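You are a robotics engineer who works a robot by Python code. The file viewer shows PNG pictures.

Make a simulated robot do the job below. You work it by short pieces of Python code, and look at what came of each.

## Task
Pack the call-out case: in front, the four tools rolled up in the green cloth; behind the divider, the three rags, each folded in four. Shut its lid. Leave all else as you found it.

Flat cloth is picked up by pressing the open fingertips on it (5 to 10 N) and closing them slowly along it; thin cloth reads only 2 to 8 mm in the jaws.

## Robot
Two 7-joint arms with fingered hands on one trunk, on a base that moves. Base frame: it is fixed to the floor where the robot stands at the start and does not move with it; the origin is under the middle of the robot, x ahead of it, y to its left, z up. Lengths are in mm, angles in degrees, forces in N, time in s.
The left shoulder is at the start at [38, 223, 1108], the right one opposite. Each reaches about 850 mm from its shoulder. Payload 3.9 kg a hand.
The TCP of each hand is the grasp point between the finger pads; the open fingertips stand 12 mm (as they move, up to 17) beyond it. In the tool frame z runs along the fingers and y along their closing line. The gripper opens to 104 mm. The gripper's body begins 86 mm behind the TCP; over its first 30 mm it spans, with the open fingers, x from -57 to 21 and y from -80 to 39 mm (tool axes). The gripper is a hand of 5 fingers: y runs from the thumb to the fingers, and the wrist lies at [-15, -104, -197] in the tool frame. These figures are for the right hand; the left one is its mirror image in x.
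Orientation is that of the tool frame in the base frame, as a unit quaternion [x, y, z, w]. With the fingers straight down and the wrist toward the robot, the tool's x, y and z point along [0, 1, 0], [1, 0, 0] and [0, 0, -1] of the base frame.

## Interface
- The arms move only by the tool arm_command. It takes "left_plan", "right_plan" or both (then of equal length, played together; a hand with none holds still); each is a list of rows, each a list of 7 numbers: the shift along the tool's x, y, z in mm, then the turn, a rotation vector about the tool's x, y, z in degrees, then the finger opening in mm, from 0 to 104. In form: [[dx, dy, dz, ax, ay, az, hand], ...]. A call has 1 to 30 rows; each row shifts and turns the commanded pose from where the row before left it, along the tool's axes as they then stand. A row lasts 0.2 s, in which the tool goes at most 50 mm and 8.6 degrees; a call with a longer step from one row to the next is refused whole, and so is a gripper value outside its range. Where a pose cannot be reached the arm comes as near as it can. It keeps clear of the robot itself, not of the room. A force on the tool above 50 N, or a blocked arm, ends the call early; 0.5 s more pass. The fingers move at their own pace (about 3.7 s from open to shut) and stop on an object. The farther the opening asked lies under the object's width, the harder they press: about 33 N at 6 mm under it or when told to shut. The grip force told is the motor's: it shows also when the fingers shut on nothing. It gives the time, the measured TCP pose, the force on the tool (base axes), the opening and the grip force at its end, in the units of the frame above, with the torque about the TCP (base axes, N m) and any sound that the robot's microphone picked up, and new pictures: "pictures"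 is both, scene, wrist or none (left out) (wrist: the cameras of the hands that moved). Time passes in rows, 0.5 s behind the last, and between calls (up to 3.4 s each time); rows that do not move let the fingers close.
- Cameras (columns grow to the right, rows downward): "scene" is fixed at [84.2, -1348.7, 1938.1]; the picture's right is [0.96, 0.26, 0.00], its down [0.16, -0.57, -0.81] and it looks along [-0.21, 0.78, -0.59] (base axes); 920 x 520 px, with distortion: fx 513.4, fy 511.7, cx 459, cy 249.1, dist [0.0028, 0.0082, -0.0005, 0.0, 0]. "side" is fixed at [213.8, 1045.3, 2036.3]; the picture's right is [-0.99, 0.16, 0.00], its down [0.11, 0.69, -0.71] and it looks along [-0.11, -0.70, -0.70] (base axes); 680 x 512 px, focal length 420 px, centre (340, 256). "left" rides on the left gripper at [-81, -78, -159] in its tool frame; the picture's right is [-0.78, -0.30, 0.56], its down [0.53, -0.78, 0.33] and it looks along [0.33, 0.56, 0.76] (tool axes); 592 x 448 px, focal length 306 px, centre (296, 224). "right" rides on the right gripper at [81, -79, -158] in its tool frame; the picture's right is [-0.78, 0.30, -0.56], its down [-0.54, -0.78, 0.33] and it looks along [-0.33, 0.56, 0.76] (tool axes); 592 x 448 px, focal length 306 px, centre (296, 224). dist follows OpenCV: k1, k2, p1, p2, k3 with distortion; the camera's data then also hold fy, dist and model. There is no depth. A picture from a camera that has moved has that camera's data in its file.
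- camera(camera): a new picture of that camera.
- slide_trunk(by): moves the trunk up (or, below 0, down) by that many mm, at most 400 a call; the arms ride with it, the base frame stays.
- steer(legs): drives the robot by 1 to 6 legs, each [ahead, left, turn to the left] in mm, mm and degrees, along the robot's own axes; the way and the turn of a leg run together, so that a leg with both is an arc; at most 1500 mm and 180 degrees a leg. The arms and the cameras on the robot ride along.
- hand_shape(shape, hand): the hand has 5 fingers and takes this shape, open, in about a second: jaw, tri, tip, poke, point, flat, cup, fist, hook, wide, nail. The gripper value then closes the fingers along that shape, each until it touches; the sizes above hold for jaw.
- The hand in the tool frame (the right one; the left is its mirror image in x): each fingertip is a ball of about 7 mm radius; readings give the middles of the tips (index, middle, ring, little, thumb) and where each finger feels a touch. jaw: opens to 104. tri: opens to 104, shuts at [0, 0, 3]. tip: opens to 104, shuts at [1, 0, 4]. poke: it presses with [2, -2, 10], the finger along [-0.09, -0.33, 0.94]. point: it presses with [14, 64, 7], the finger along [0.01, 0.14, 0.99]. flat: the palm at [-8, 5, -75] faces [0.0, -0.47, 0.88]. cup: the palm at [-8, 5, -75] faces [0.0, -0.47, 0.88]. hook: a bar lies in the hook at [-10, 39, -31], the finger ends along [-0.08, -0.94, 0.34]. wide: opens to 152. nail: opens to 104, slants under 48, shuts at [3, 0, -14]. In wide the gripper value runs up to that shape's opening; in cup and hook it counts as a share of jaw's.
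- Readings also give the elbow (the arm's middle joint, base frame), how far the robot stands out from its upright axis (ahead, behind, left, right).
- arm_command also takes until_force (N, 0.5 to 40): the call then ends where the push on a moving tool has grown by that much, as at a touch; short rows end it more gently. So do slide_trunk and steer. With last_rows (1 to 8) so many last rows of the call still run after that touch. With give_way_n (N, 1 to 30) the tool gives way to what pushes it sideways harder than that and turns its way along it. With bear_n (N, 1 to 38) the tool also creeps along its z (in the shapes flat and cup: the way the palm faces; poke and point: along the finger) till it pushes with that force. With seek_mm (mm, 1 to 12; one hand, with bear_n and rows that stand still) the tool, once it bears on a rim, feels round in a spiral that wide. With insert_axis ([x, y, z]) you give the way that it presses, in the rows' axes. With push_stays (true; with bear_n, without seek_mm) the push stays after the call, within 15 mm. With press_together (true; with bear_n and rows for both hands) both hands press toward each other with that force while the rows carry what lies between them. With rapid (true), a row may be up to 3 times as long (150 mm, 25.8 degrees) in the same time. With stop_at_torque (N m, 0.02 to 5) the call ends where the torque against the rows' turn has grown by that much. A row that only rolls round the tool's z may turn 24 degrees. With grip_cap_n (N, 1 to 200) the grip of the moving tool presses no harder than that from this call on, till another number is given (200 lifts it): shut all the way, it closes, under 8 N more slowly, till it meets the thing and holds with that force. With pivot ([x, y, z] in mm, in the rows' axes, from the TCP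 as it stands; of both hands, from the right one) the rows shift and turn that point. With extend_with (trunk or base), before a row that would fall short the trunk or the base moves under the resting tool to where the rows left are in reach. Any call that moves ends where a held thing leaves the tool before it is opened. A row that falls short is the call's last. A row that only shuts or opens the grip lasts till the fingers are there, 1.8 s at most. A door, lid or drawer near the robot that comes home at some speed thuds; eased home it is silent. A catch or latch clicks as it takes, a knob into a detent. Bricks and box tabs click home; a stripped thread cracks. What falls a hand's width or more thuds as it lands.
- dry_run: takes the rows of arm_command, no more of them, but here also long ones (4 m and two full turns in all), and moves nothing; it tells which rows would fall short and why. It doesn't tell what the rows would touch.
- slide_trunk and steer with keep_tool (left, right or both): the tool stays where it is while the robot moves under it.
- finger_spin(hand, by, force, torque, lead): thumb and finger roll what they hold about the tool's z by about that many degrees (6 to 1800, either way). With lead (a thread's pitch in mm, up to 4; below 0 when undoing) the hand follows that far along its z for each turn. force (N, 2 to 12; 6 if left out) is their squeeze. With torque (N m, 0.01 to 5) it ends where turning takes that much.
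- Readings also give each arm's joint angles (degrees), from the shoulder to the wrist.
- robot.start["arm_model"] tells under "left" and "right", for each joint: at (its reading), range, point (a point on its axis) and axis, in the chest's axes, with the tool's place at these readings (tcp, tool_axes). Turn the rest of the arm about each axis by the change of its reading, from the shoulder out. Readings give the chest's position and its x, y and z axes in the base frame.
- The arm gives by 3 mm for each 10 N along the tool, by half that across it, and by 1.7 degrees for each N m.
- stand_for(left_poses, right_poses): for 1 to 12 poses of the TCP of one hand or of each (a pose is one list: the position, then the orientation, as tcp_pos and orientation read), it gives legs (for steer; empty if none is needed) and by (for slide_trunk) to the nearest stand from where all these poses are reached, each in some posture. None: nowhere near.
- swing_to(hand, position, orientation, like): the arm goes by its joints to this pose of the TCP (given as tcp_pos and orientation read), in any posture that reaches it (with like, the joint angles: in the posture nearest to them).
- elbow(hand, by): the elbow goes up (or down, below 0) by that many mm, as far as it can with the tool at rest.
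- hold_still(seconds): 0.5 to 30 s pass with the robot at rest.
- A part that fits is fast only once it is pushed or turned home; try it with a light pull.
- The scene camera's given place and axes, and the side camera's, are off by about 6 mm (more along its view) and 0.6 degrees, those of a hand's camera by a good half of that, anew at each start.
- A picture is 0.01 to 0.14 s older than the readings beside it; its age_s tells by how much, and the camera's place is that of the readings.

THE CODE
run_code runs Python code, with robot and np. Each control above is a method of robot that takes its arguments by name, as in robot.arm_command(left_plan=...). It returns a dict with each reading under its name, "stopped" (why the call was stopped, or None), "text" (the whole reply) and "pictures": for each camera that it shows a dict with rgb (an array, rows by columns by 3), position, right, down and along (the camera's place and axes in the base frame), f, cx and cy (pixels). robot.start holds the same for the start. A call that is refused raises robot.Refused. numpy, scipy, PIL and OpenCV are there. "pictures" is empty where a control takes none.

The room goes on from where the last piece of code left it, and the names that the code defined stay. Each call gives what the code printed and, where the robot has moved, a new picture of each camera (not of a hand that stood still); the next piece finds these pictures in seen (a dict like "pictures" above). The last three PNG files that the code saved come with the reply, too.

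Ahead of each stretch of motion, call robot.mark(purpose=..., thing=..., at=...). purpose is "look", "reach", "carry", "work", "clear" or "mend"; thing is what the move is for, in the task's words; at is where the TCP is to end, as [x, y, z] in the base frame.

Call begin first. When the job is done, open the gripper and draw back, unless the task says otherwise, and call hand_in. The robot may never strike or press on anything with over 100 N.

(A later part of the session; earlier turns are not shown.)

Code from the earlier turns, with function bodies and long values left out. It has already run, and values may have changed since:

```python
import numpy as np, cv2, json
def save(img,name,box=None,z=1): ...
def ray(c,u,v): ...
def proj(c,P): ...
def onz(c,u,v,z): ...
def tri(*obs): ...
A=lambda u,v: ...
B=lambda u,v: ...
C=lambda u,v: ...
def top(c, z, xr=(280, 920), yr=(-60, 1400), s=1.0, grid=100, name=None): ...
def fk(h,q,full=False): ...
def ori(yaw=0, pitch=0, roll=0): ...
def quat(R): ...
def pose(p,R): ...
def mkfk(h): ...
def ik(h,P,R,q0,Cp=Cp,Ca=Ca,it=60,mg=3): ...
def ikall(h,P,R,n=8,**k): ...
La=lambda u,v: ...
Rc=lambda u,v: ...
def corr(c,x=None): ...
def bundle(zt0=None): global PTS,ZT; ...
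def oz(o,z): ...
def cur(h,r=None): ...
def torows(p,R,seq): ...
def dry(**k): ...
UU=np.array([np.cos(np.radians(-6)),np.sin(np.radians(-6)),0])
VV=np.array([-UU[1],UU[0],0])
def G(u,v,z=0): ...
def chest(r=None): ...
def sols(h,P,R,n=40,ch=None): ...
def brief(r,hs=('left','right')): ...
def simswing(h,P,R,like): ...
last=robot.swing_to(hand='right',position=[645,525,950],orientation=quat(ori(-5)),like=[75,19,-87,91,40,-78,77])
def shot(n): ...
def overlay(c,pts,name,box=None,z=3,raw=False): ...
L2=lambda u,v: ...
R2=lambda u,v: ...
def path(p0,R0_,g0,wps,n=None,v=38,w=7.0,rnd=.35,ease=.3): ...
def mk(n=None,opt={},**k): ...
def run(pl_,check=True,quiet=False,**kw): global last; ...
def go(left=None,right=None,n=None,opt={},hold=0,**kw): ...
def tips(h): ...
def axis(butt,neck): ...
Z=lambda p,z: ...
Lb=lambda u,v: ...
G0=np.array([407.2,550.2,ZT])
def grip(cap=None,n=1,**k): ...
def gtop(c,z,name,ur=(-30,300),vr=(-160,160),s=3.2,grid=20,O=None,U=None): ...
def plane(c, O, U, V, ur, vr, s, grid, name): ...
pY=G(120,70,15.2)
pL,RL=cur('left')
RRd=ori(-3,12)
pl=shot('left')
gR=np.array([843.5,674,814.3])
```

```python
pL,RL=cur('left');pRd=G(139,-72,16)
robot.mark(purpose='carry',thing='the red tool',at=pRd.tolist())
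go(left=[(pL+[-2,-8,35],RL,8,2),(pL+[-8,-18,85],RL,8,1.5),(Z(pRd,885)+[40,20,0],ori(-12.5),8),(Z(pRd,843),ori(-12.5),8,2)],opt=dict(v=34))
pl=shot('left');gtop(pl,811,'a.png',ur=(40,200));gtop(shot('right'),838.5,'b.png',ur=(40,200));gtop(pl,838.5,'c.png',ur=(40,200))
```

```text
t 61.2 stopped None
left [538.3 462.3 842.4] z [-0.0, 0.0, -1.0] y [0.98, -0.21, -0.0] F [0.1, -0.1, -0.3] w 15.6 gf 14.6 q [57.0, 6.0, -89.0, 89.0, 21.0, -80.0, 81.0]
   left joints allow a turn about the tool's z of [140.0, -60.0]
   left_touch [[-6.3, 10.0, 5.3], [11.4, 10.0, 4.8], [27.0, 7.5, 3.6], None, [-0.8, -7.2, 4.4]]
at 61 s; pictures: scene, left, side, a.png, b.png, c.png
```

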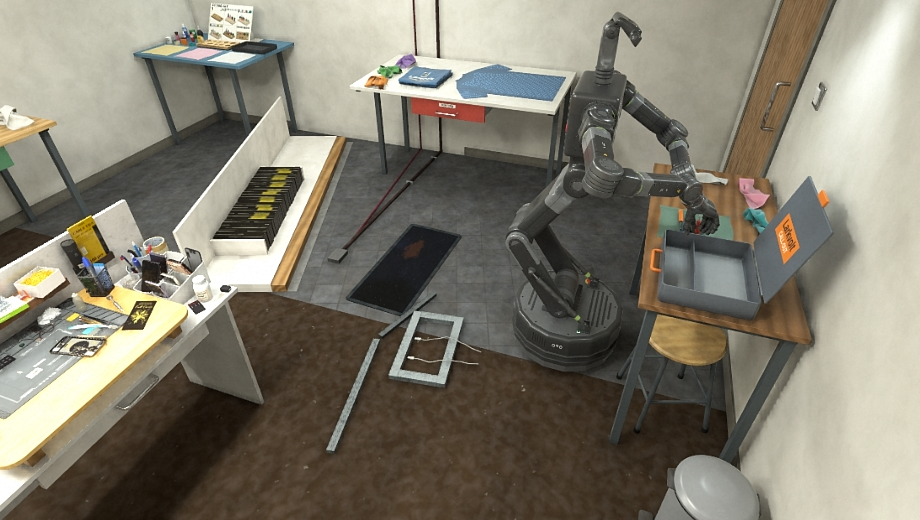

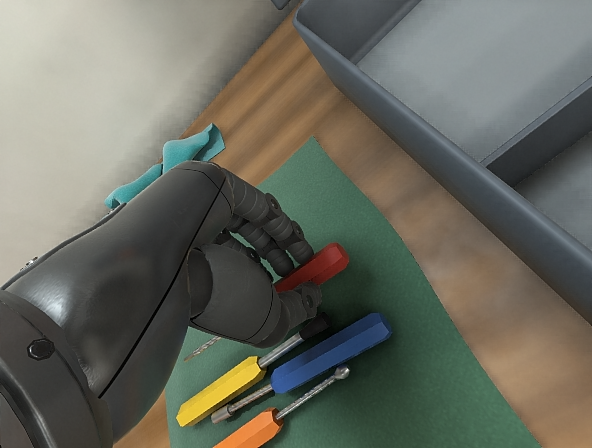

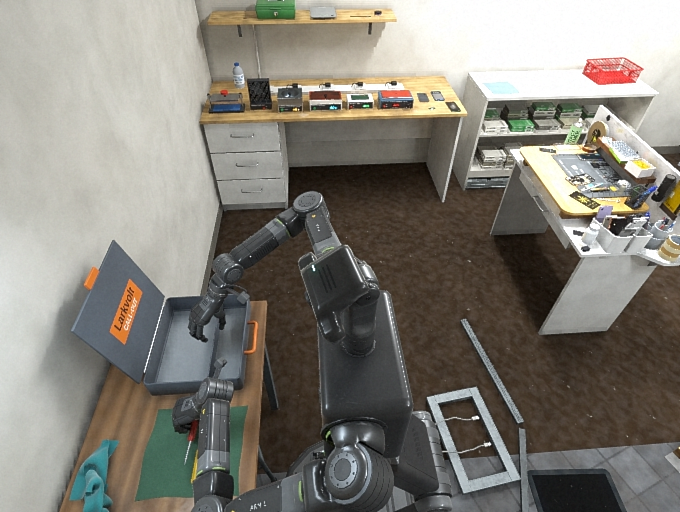

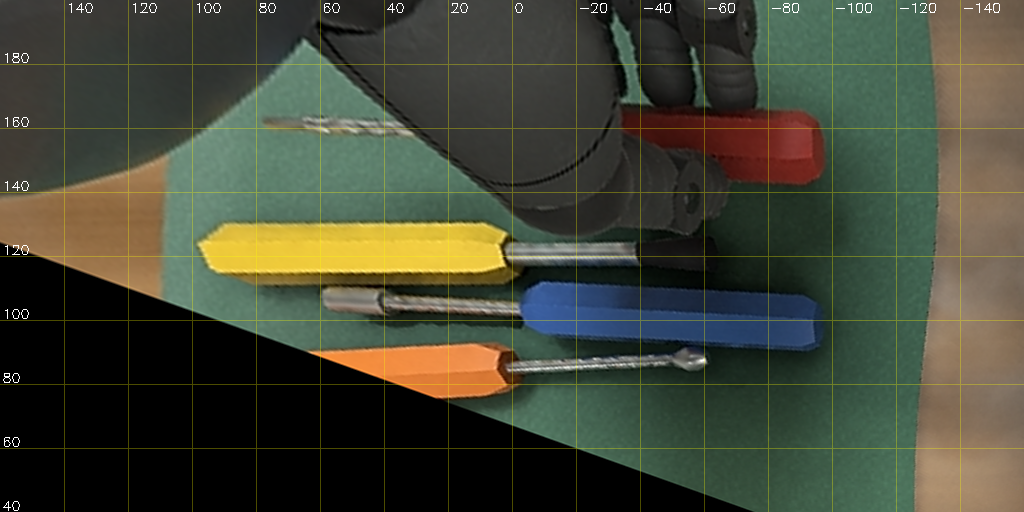

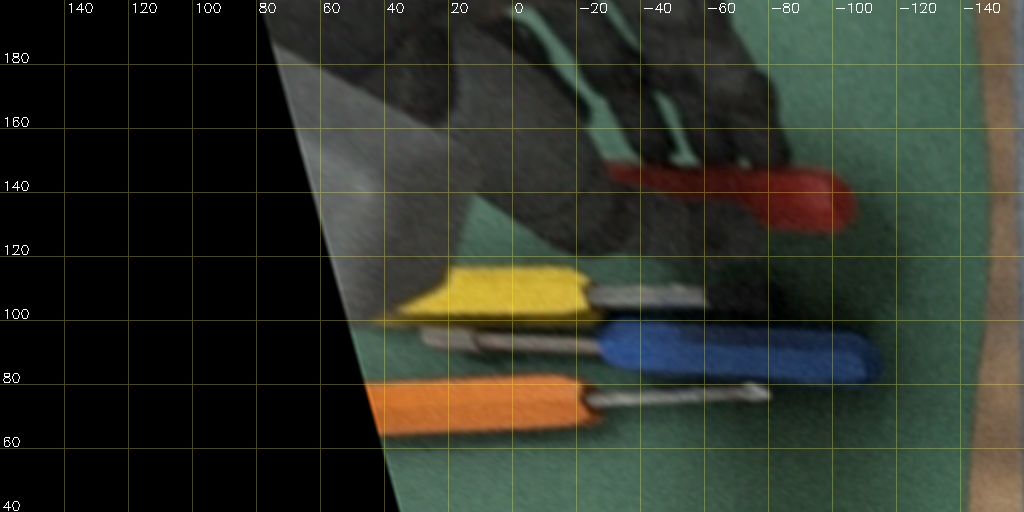

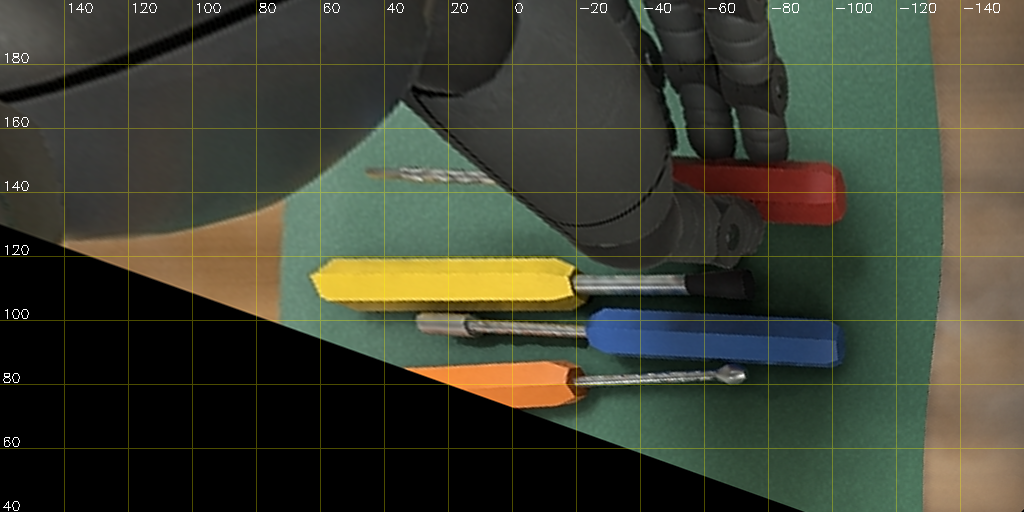

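```python
pRd=G(136,-70.5,16.5)
robot.mark(purpose='carry',thing='the red tool',at=pRd.tolist())
go(left=[(pRd,ori(-10.2),8)],n=3,quiet=True)
grip(left=26,quiet=True)
RLc,RRc=ori(-36),ori(24)
print(dry(left=[(G(136,-70,70),ori(-10)),(G(25,93,60),RLc),(G(25,93,12),RLc),(G(50,93,70),RLc),(G(135,93,40),RLc)],right=[([470,300,950],ori(30)),(G(25,-97,60),RRc),(G(25,-97,12),RRc),(G(50,-97,70),RRc),(G(135,-97,40),RRc)])['text'])
```

```text
t 63.7 stopped None
left [535.2 466.4 817. ] z [-0.01, 0.0, -1.0] y [0.98, -0.19, -0.01] F [0.0, 0.2, 0.1] w 26.4 gf 0.1 q [55.0, 6.0, -90.0, 87.0, 18.0, -78.0, 82.0]
   left joints allow a turn about the tool's z of [60.0, -60.0]
   left_mean force [0.07, 0.12, 0.66]
   right_mean force [-0.08, 0.12, -0.24]
every row is in reach
left fingertips at the last pose, as now bent (base frame): [[564.0, 612.0, 836.0], [574.0, 626.0, 837.0], [584.0, 639.0, 840.0], [593.0, 650.0, 852.0], [535.0, 640.0, 837.0]]
right fingertips at the last pose, as now bent (base frame): [[554.0, 457.0, 836.0], [562.0, 442.0, 836.0], [569.0, 427.0, 839.0], [577.0, 414.0, 852.0], [504.0, 427.0, 837.0]]
at 64 s; pictures: scene, left, side
```

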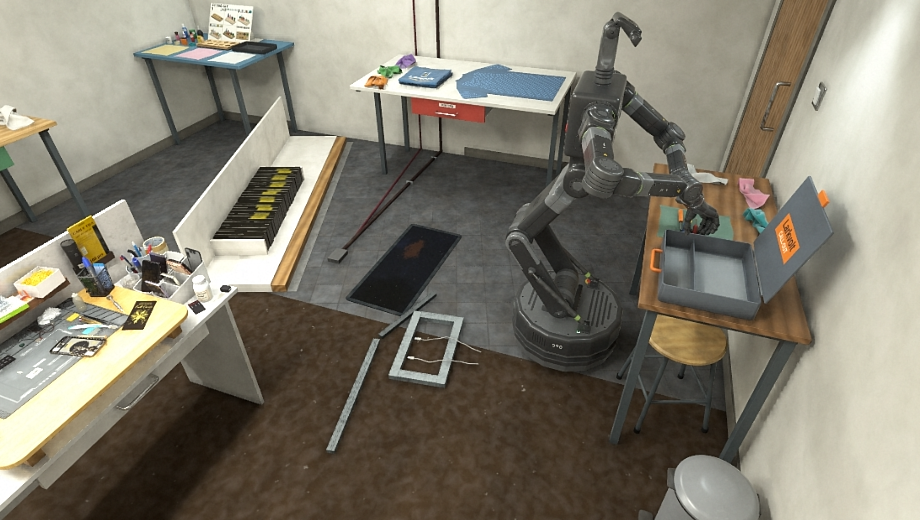

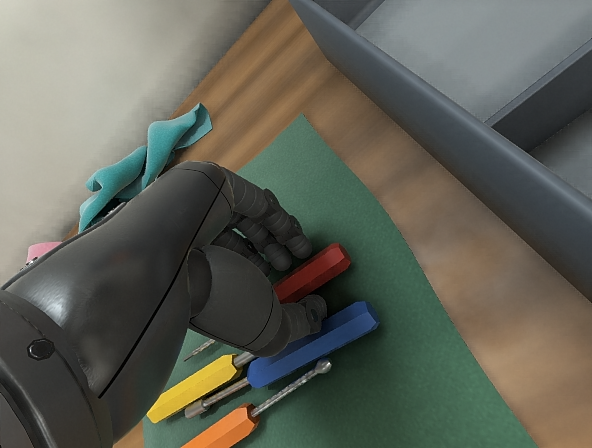

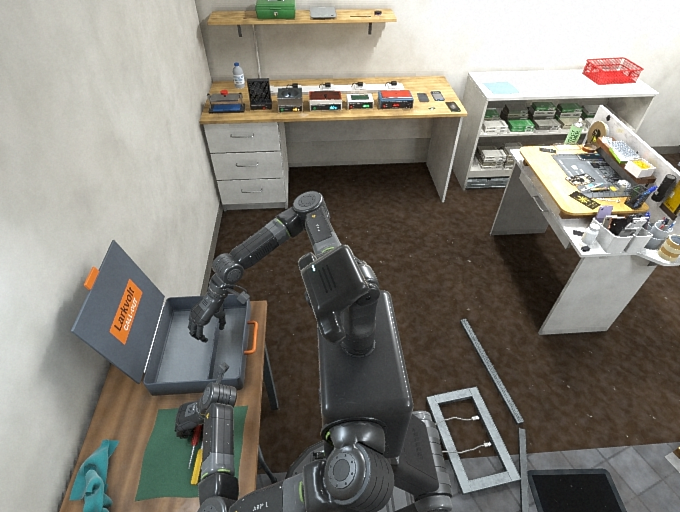

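```python
pL,RL=cur('left')
robot.mark(purpose='reach',thing='the green cloth',at=G(25,93,14).tolist())
go(left=[(Z(pL,865),RL,26),(G(40,93,75),RLc,26),(G(25,93,35),RLc,26,2)],
   right=[([470,280,955],ori(32),40,3),(G(30,-100,130),RRc,26),(G(25,-99,35),RRc,26)])
pl=shot('left');pr=shot('right');gtop(pl,802,'a.png',ur=(-40,180));gtop(pr,802,'b.png',ur=(-40,180))
def guv(P): P=np.atleast_2d(P)-G0;return np.stack([P@UU,P@VV,P[:,2]],1)
print(guv(tips('left')),guv(tips('right')))
```

```text
t 67.0 stopped None
left [441.7 639.1 834.6] z [0.01, -0.0, -1.0] y [0.81, -0.58, 0.01] F [0.0, 0.2, 0.1] w 26.8 gf 0.1 q [53.0, 44.0, -96.0, 125.0, 15.0, -62.0, 66.0]
right [421.  449.2 834.6] z [-0.0, -0.01, -1.0] y [0.91, 0.41, -0.0] F [0.0, 0.4, -0.2] w 26.4 gf 0.1 q [53.0, 51.0, -97.0, 128.0, 14.0, -59.0, 67.0]
   left joints allow a turn about the tool's z of [50.0, -60.0]
   right joints allow a turn about the tool's z of [100.0, -50.0]
[[ 39.1  76.6  30.9]
 [ 47.6  91.4  32.1]
 [ 56.6 105.   34.3]
 [ 64.  118.   47. ]
 [  6.5 102.6  31.7]] [[  38.2  -83.3   30. ]
 [  48.   -97.5   30.5]
 [  56.6 -112.7   35.1]
 [  66.1 -124.9   46.8]
 [   6.3 -109.6   31.7]]
at 67 s; pictures: scene, right, left, side, a.png, b.png
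```

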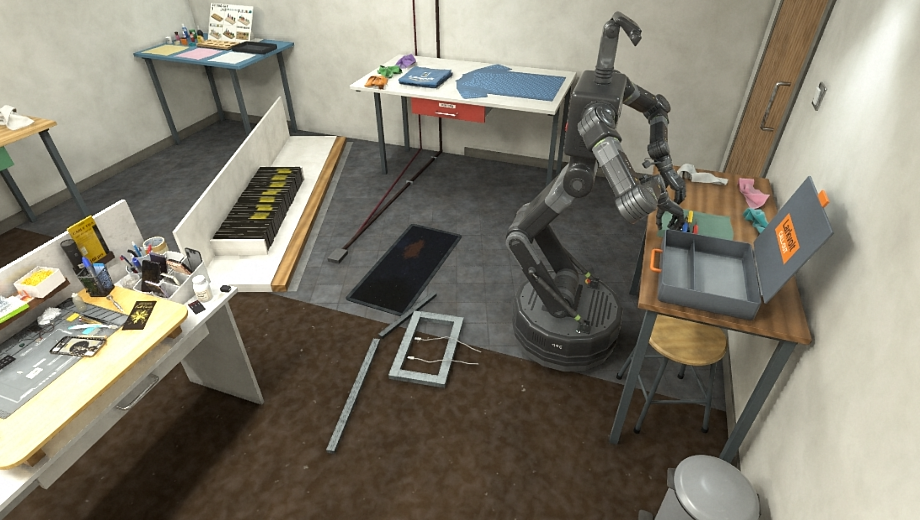

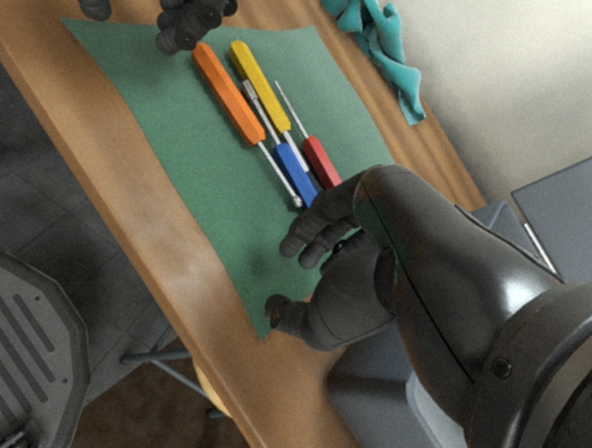

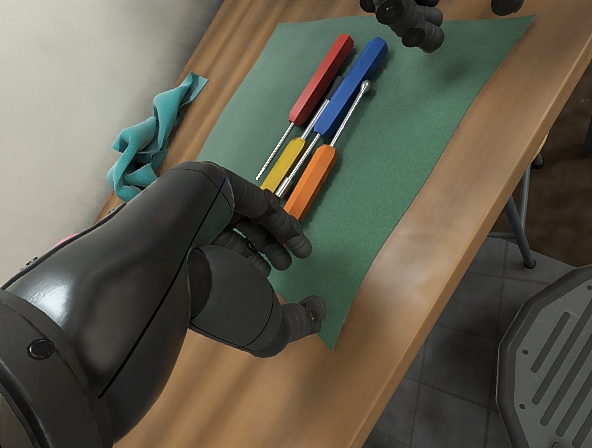

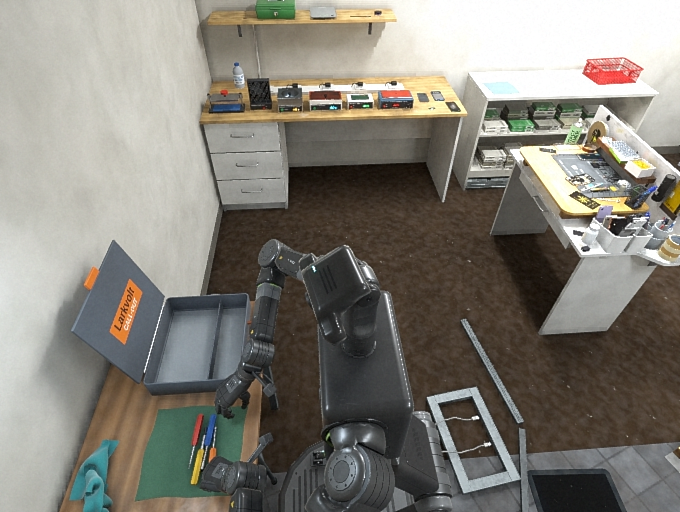

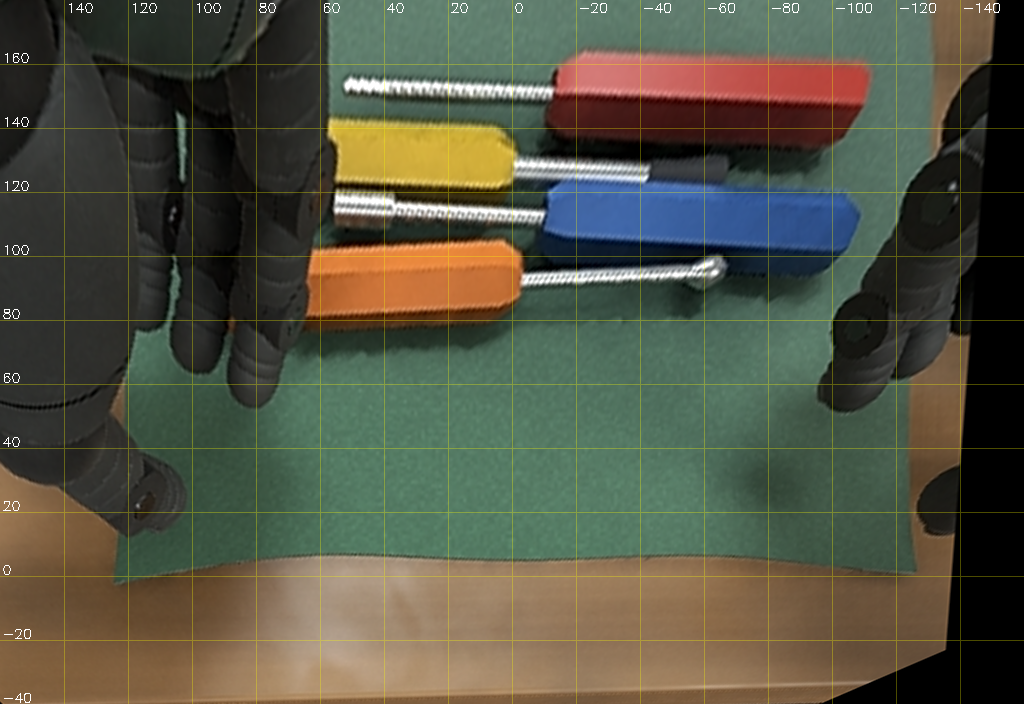

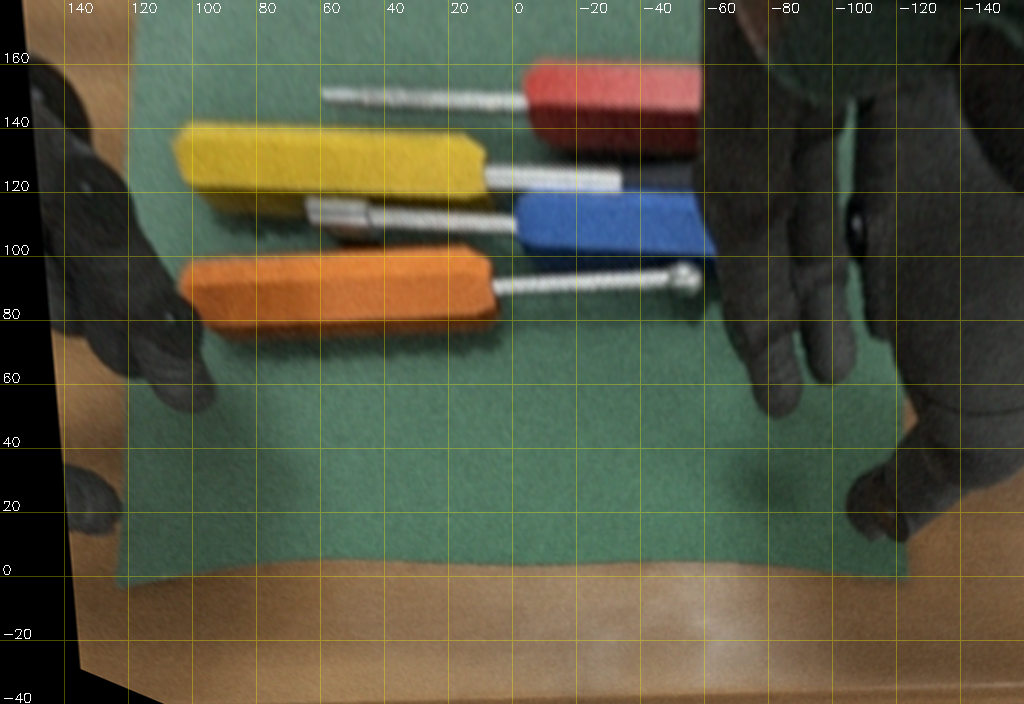

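```python
robot.mark(purpose='work',thing='the green cloth',at=G(28,96,13).tolist())
go(left=[(G(28,96,16),RLc,26)],right=[(G(27.5,-97,16),RRc,26)],n=3,quiet=True)
rows=[[0,0,0,0,0,0,g] for g in (26,26,26,26,22,18,14,0,0)]
run({'left':rows,'right':rows},check=False,bear_n=6,grip_cap_n=20)
print(guv(tips('left')),guv(tips('right')))
pl=shot('left');pr=shot('right');save(pl['rgb'],'a.png',(200,160,440,400),4);save(pr['rgb'],'b.png',(160,160,400,400),4)
```

```text
t 70.0 stopped stopped in row 6 (left hand): the held thing left the tool; the commanded pose is now the measured one
left [445.4 642.9 810.6] z [0.0, -0.0, -1.0] y [0.81, -0.58, 0.0] F [0.5, -0.7, 1.0] w 12.4 gf 19.6 q [51.0, 44.0, -96.0, 121.0, 13.0, -58.0, 66.0]
right [424.2 451.8 811.2] z [-0.0, 0.0, -1.0] y [0.91, 0.41, -0.0] F [-0.1, 1.2, 2.5] w 11.2 gf 17.5 q [50.0, 50.0, -97.0, 124.0, 12.0, -56.0, 68.0]
   left joints allow a turn about the tool's z of [50.0, -70.0]
   right joints allow a turn about the tool's z of [70.0, -50.0]
   left_mean force [0.11, -0.38, 3.37]
   right_mean force [0.04, 0.13, 3.22]
[[ 32.9  85.8   9. ]
 [ 44.5  99.7   8.2]
 [ 51.5 114.5   9.7]
 [ 60.8 127.3  22.6]
 [ 26.6  96.5  12.2]] [[  33.4  -86.5    8.1]
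 [  40.2 -101.3    9.4]
 [  50.  -114.9   10. ]
 [  58.4 -127.4   23.3]
 [  25.4  -96.    13.4]]
at 70 s; pictures: scene, right, left, side, a.png, b.png
```

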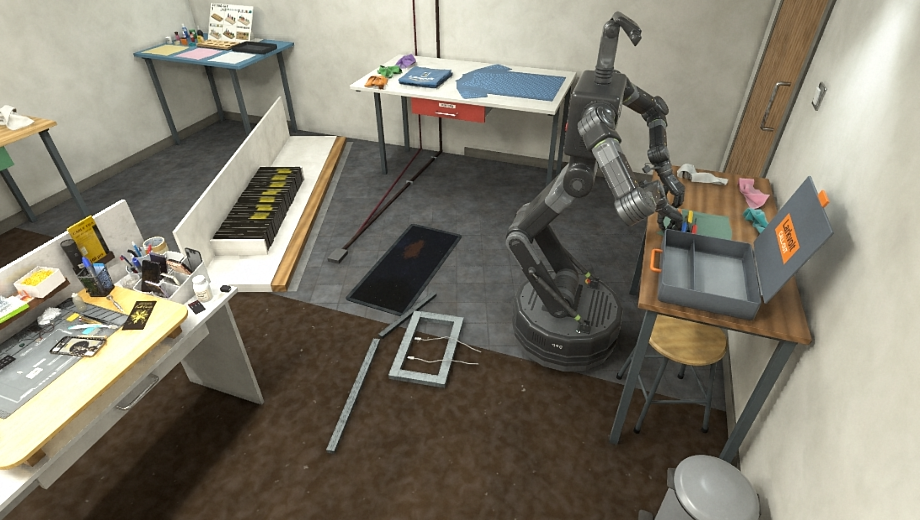

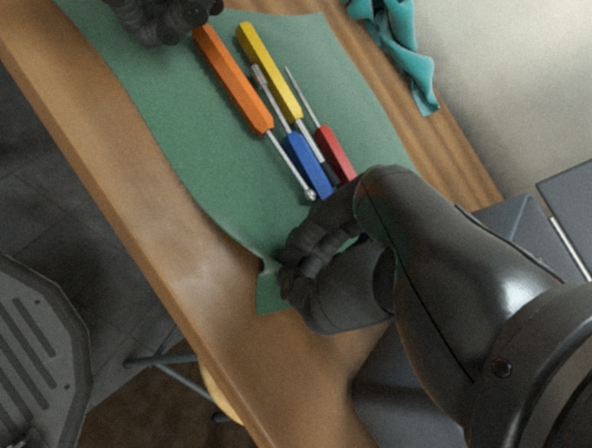

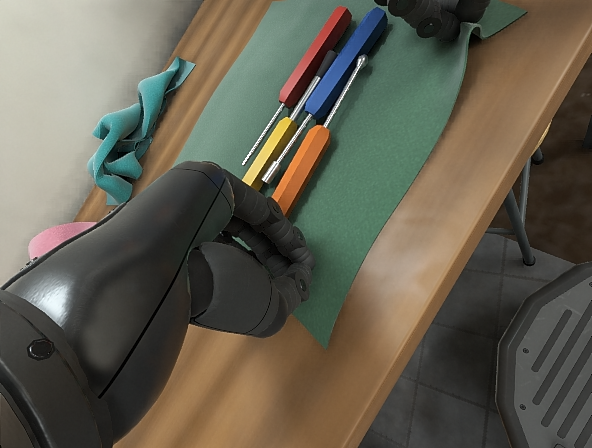

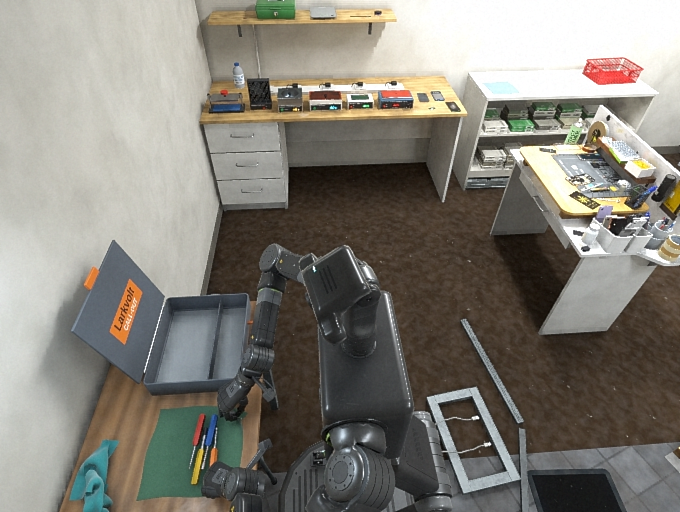

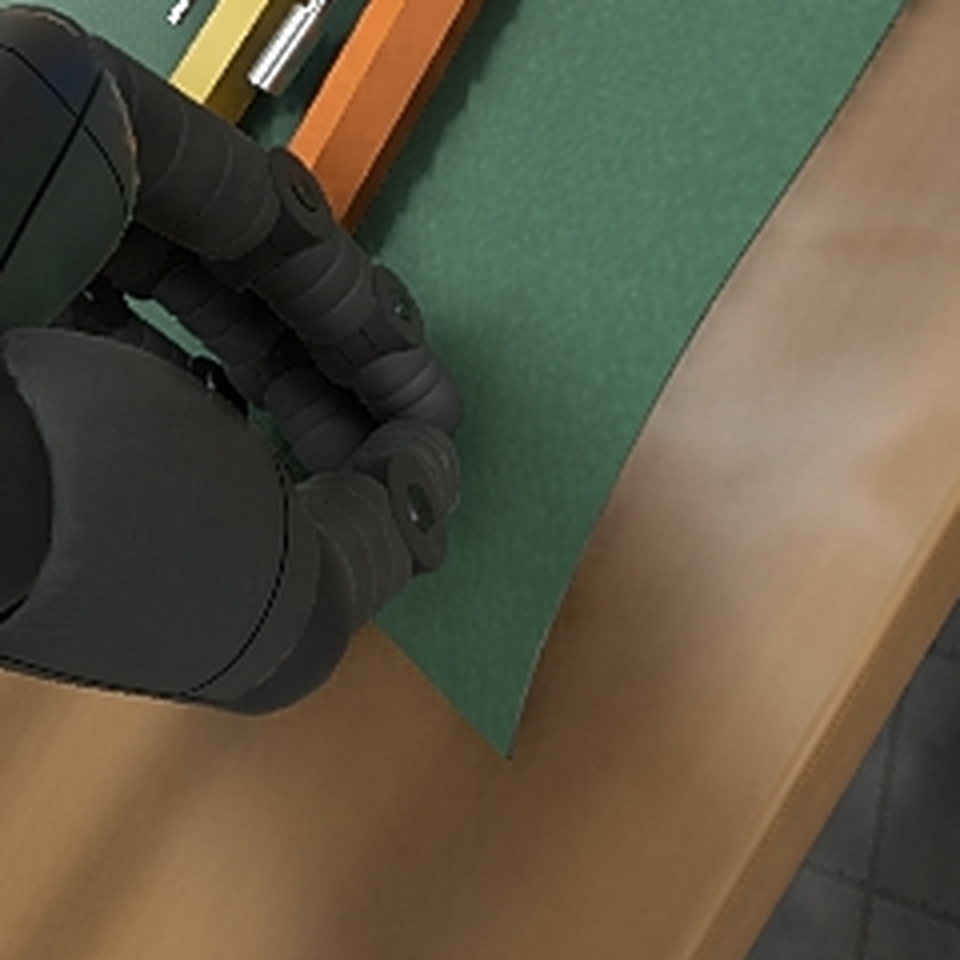

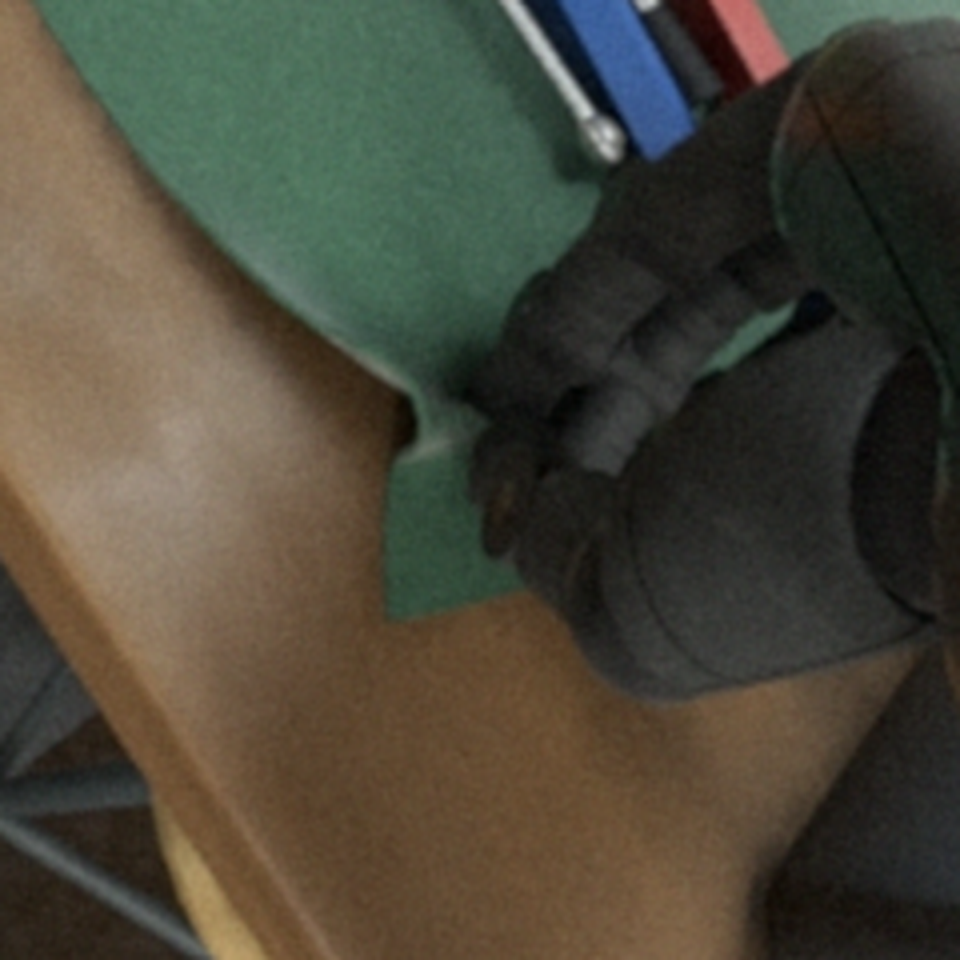

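```python
print(last['text'])
gtop(pl,802,'a.png',ur=(-40,180));gtop(pr,802,'b.png',ur=(-40,180));save(pl['rgb'],'c.png',(380,0,560,140),6)
```

```text
clock: 70.0
left_tcp_pos: [445.4, 642.9, 810.6]
left_orientation: [0.89, 0.456, -0.001, 0.002]
left_wrist_force: [0.5, -0.7, 1.0]
left_mean force: [0.11, -0.38, 3.37]
left_moment: [-0.02, -0.01, 0.0]
left_gripper_width: 12.4
left_grip_force: 19.6
left_shape: jaw
left_fingertips: [[-6.7, 9.1, 1.6], [11.1, 12.3, 2.4], [27.4, 11.1, 0.8], [43.1, 12.8, -12.1], [-0.6, -1.6, -1.6]]
left_joint angles: [51.0, 44.0, -96.4, 121.4, 13.3, -58.2, 65.9]
left_elbow: [346.0, 1009.0, 1085.0]
right_tcp_pos: [424.2, 451.8, 811.2]
right_orientation: [0.545, 0.839, 0.001, -0.002]
right_wrist_force: [-0.1, 1.2, 2.5]
right_mean force: [0.04, 0.13, 3.22]
right_moment: [-0.01, -0.06, -0.01]
right_gripper_width: 11.2
right_grip_force: 17.5
right_shape: jaw
right_fingertips: [[5.2, 10.2, 3.1], [-11.0, 8.7, 1.7], [-27.7, 10.3, 1.1], [-42.7, 11.4, -12.3], [1.0, -1.5, -2.2]]
right_joint angles: [50.2, 49.9, -96.6, 123.9, 11.6, -56.4, 67.6]
right_elbow: [255.0, 116.0, 1097.0]
left joints allow a turn about the tool's z of: [50.0, -70.0]
right joints allow a turn about the tool's z of: [70.0, -50.0]
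trunk travel left (down, up): [-358.0, 33.0]
robot x, y, heading: [108.1, 591.8, -4.6]
stands out: [390.0, 330.0, 500.0, 530.0]
chest position: [80.5, 592.3, 1244.1]
chest axes: [[0.9968, -0.0795, -0.0051], [0.0795, 0.9968, 0.0001], [0.0051, -0.0005, 1.0]]
stopped in row 6 (left hand): the held thing left the tool; the commanded pose is now the measured one
at 70 s; pictures: a.png, b.png, c.png
```

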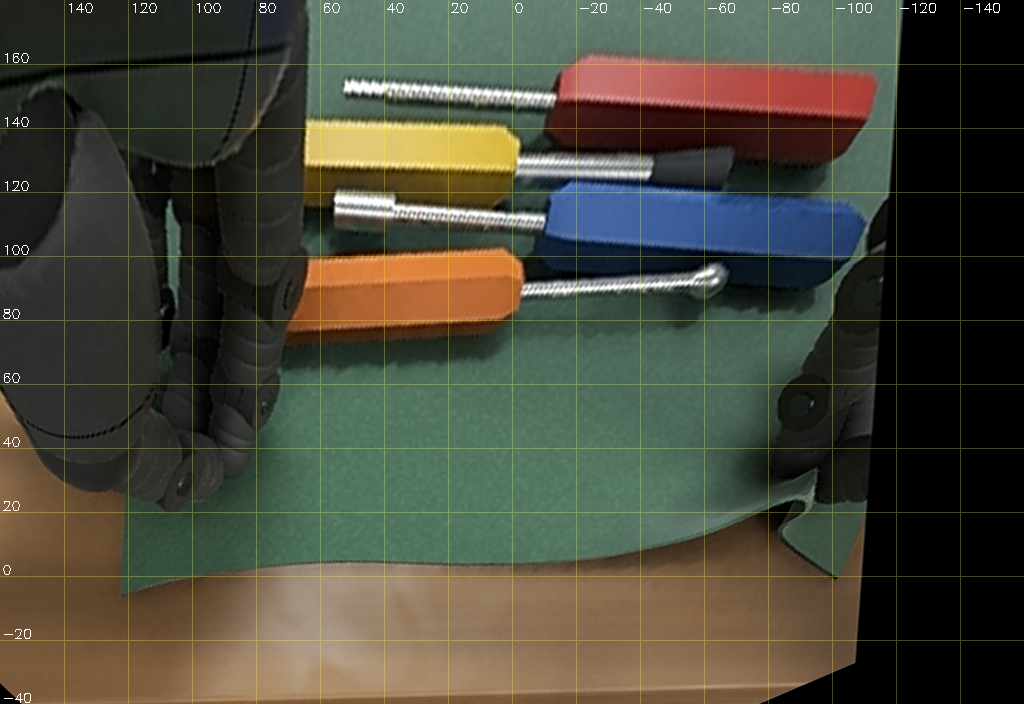

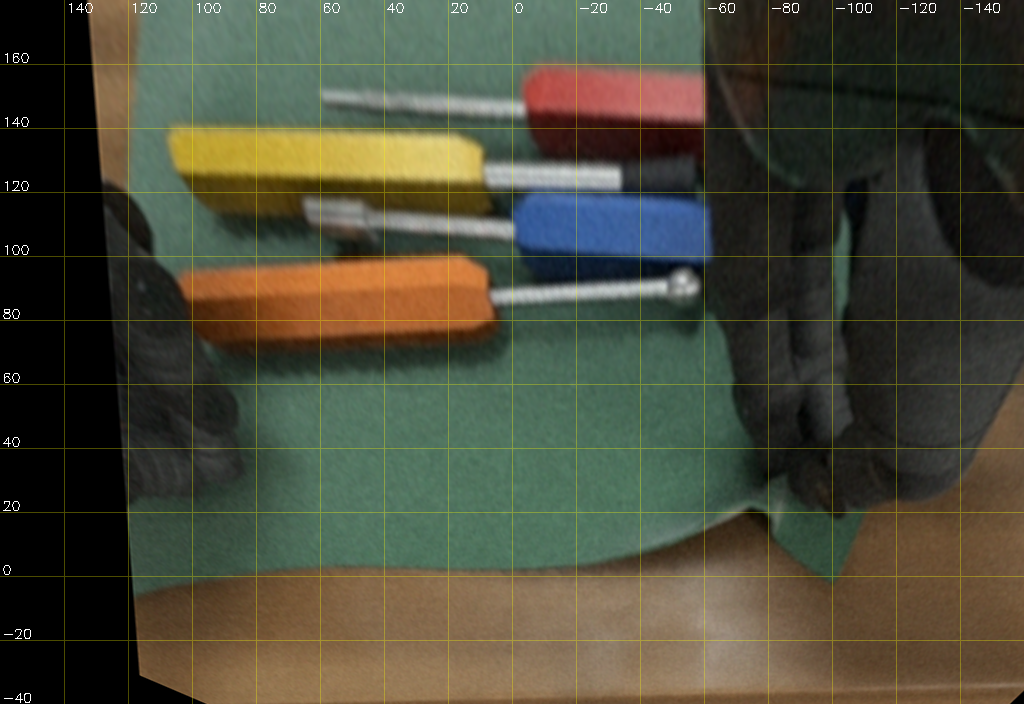

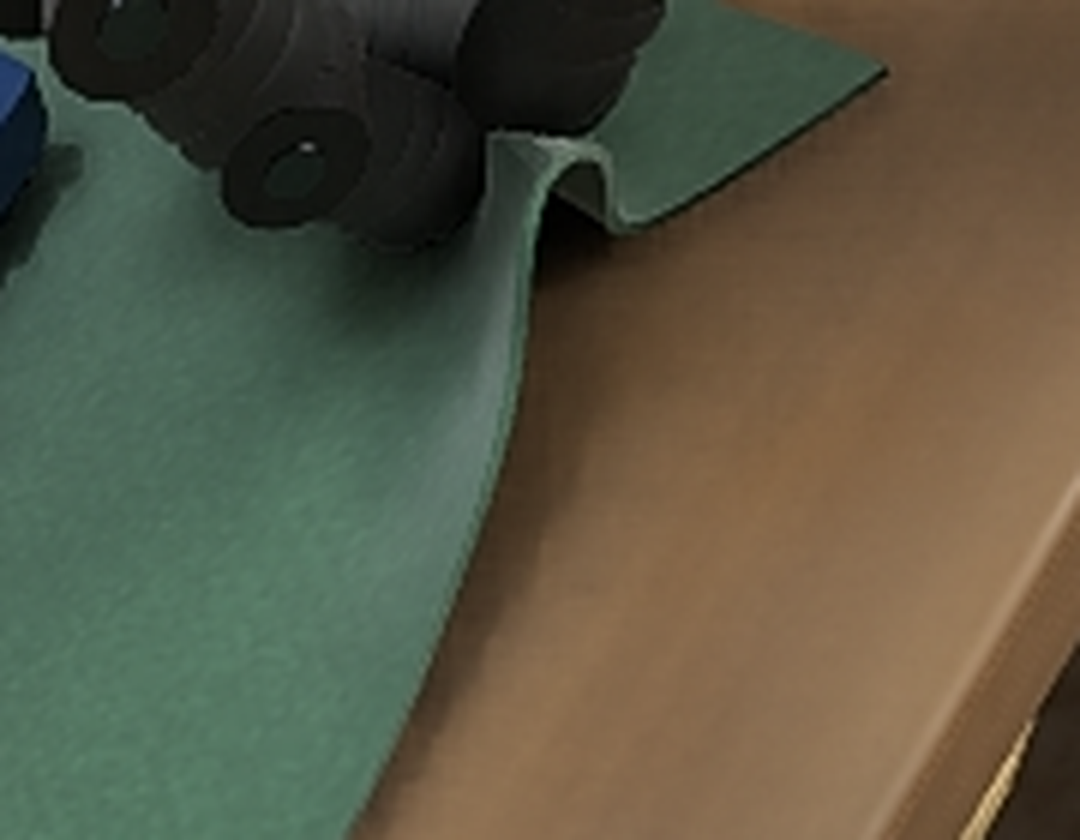

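```python
robot.mark(purpose='mend',thing='the green cloth',at=G(27.5,94,13).tolist())
RLc,RRc=ori(-36,4),ori(24,4)
GC={'left':36.,'right':36.}
go(left=[(G(28,95,21),RLc,36,3),(G(27.5,94,17),RLc,36,4)],right=[(G(27.5,-96,17),RRc,36,3),(G(27.5,-94,17),RRc,36,4)],quiet=True)
rows=[[0,0,0,0,0,0,36]]*5
run({'left':rows,'right':rows},check=False,bear_n=6)
print(guv(tips('left')),guv(tips('right')));print(last['left_fingertips'],last['right_fingertips'],last['left_moment'],last['right_moment'])
pl=shot('left');pr=shot('right');gtop(pl,802,'a.png',ur=(-40,180));gtop(pr,802,'b.png',ur=(-40,180))
```

```text
t 73.8 stopped None
left [444.3 640.4 814.6] z [0.06, -0.03, -1.0] y [0.81, -0.59, 0.07] F [-0.8, 1.2, 6.7] w 34.0 gf 0.1 q [49.0, 45.0, -96.0, 123.0, 7.0, -57.0, 68.0]
right [424.7 454.1 814.2] z [0.06, 0.03, -1.0] y [0.91, 0.41, 0.07] F [-1.1, -0.8, 5.8] w 36.8 gf 0.1 q [48.0, 51.0, -96.0, 125.0, 5.0, -55.0, 70.0]
   left joints allow a turn about the tool's z of [60.0, -100.0]
   right joints allow a turn about the tool's z of [70.0, -60.0]
   left_mean force [-0.79, 0.62, 5.13]
   right_mean force [-0.88, -0.26, 4.78]
[[ 46.1  75.3  12.4]
 [ 54.8  90.1  13.2]
 [ 64.  103.8  15.8]
 [ 73.2 117.3  29.3]
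 [  6.5 106.8   9. ]] [[  46.3  -75.6   11.8]
 [  54.7  -90.    12.1]
 [  63.3 -104.9   15. ]
 [  71.9 -116.4   27.7]
 [   5.5 -106.8    9.7]]
[[-6.6, 25.1, 3.8], [10.6, 25.3, 3.1], [27.1, 26.6, 0.7], [43.4, 28.7, -12.6], [1.0, -25.1, 4.0]] [[6.3, 25.2, 4.2], [-10.4, 25.3, 3.9], [-27.6, 25.5, 1.0], [-41.9, 28.0, -11.6], [-0.3, -25.8, 2.7]] [0.15, 0.15, -0.01] [-0.1, 0.13, -0.01]
at 74 s; pictures: scene, right, left, side, a.png, b.png
```

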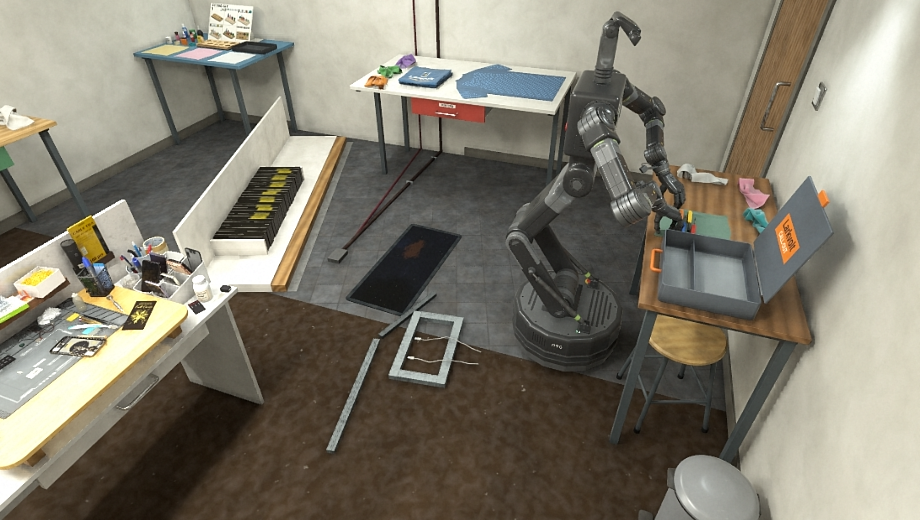

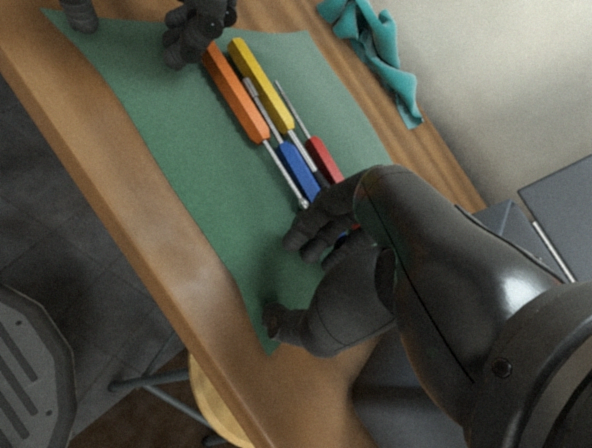

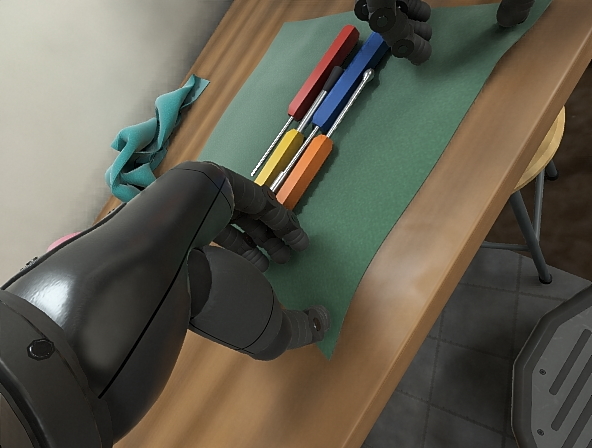

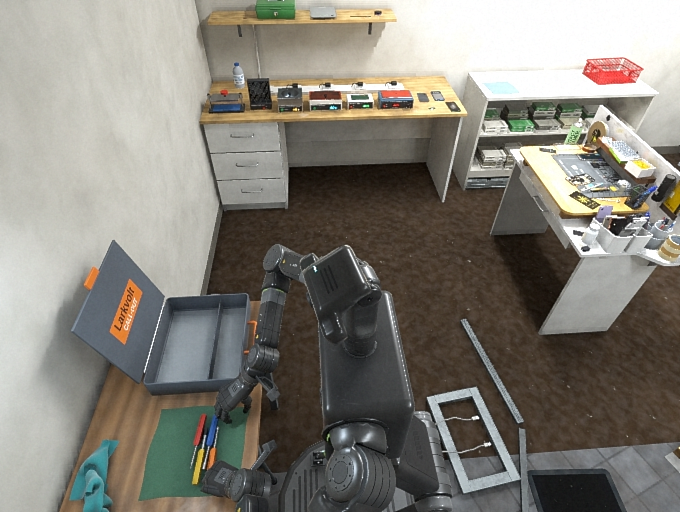

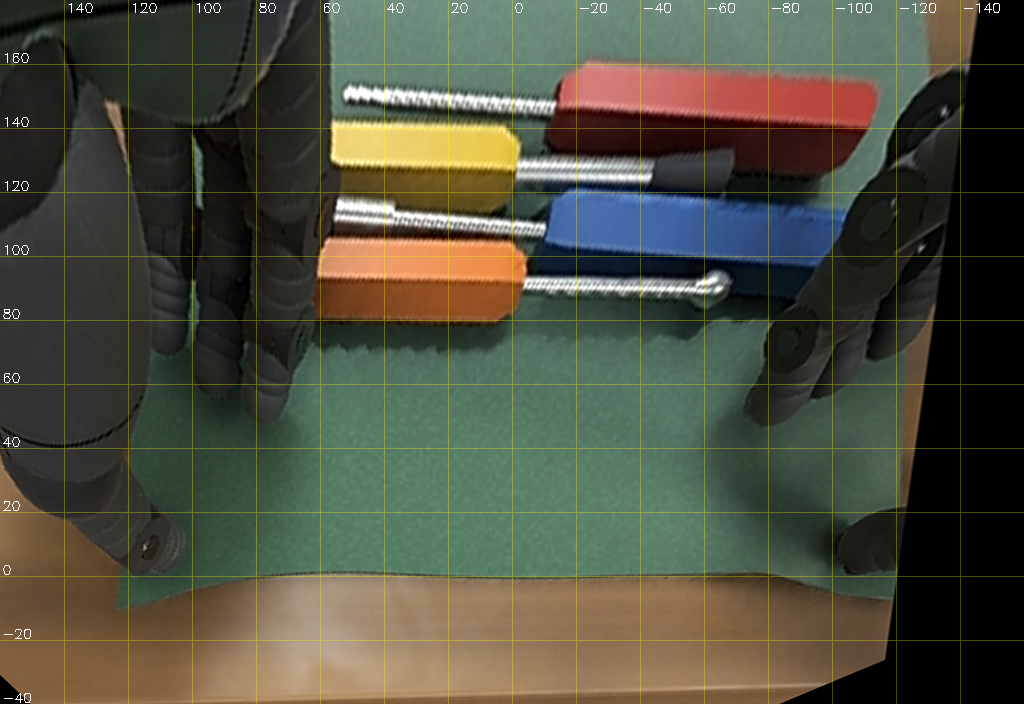

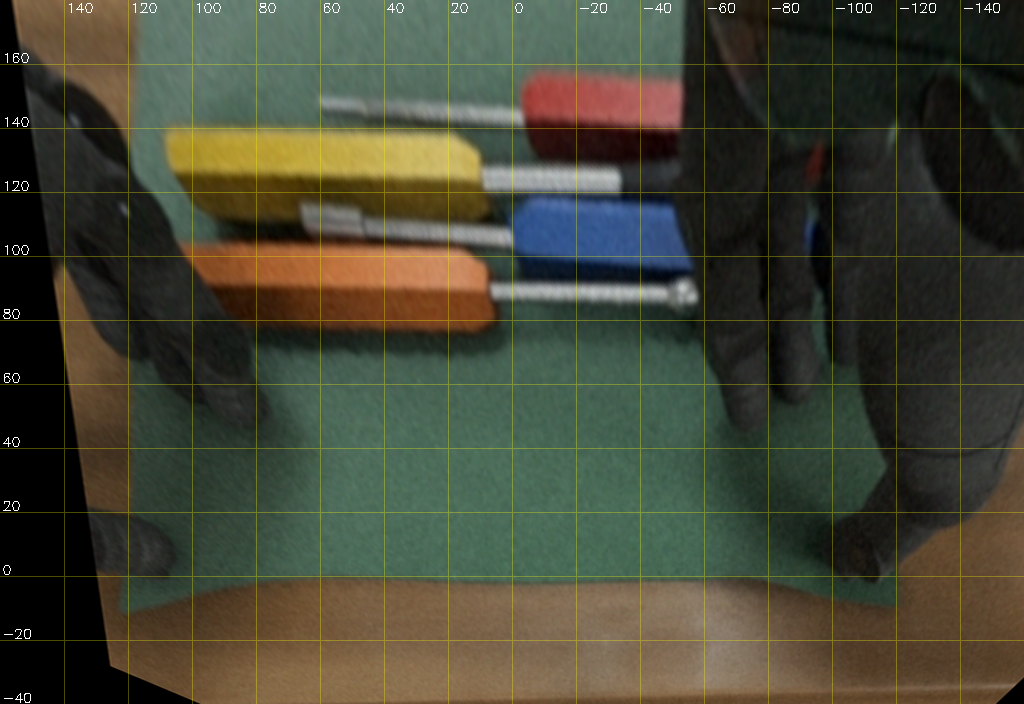

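```python
def cop(h):
    F=np.array(last[h+'_wrist_force']);M=np.array(last[h+'_moment'])*1000;p,R=cur(h)
    # centre of pressure on the bench plane (11 mm under the TCP), in tool x,y
    rz=-11;rx=(rz*F[0]-M[1])/F[2];ry=(M[0]+rz*F[1])/F[2];return (R.T@[rx,ry,0])[:2]
print(cop('left'),cop('right'))
a=[[0,0,0,1.5,0,0,36]]*2+[[0,0,0,0,0,0,36]]*3;b=[[0,0,0,1.4,0,0,36]]*2+[[0,0,0,0,0,0,36]]*3
run({'left':a,'right':b},check=False,bear_n=7)
print(cop('left'),cop('right'));print(guv(tips('left'))[:,2],guv(tips('right'))[:,2])
```

```text
[  4.2 -29. ] [ -6.1 -24.9]
t 75.4 stopped None
left [444.7 639.8 812.7] z [0.01, -0.01, -1.0] y [0.81, -0.59, 0.01] F [-0.4, 0.2, 7.6] w 34.8 gf 0.0 q [50.0, 44.0, -96.0, 122.0, 12.0, -58.0, 66.0]
right [425.4 454.2 813.2] z [0.01, 0.0, -1.0] y [0.91, 0.41, 0.02] F [-0.7, -0.7, 8.1] w 34.8 gf 0.0 q [50.0, 50.0, -96.0, 124.0, 10.0, -57.0, 68.0]
   left joints allow a turn about the tool's z of [50.0, -70.0]
   right joints allow a turn about the tool's z of [70.0, -50.0]
   left_mean force [-0.13, 0.7, 5.54]
   right_mean force [-0.36, -0.4, 7.28]
[  2.7 -33.8] [ -0.8 -29.1]
[ 9.3  9.9 12.3 25.6  9. ] [ 9.4  9.7 12.6 25.3 10.1]
at 75 s; pictures: scene, right, left, side
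```

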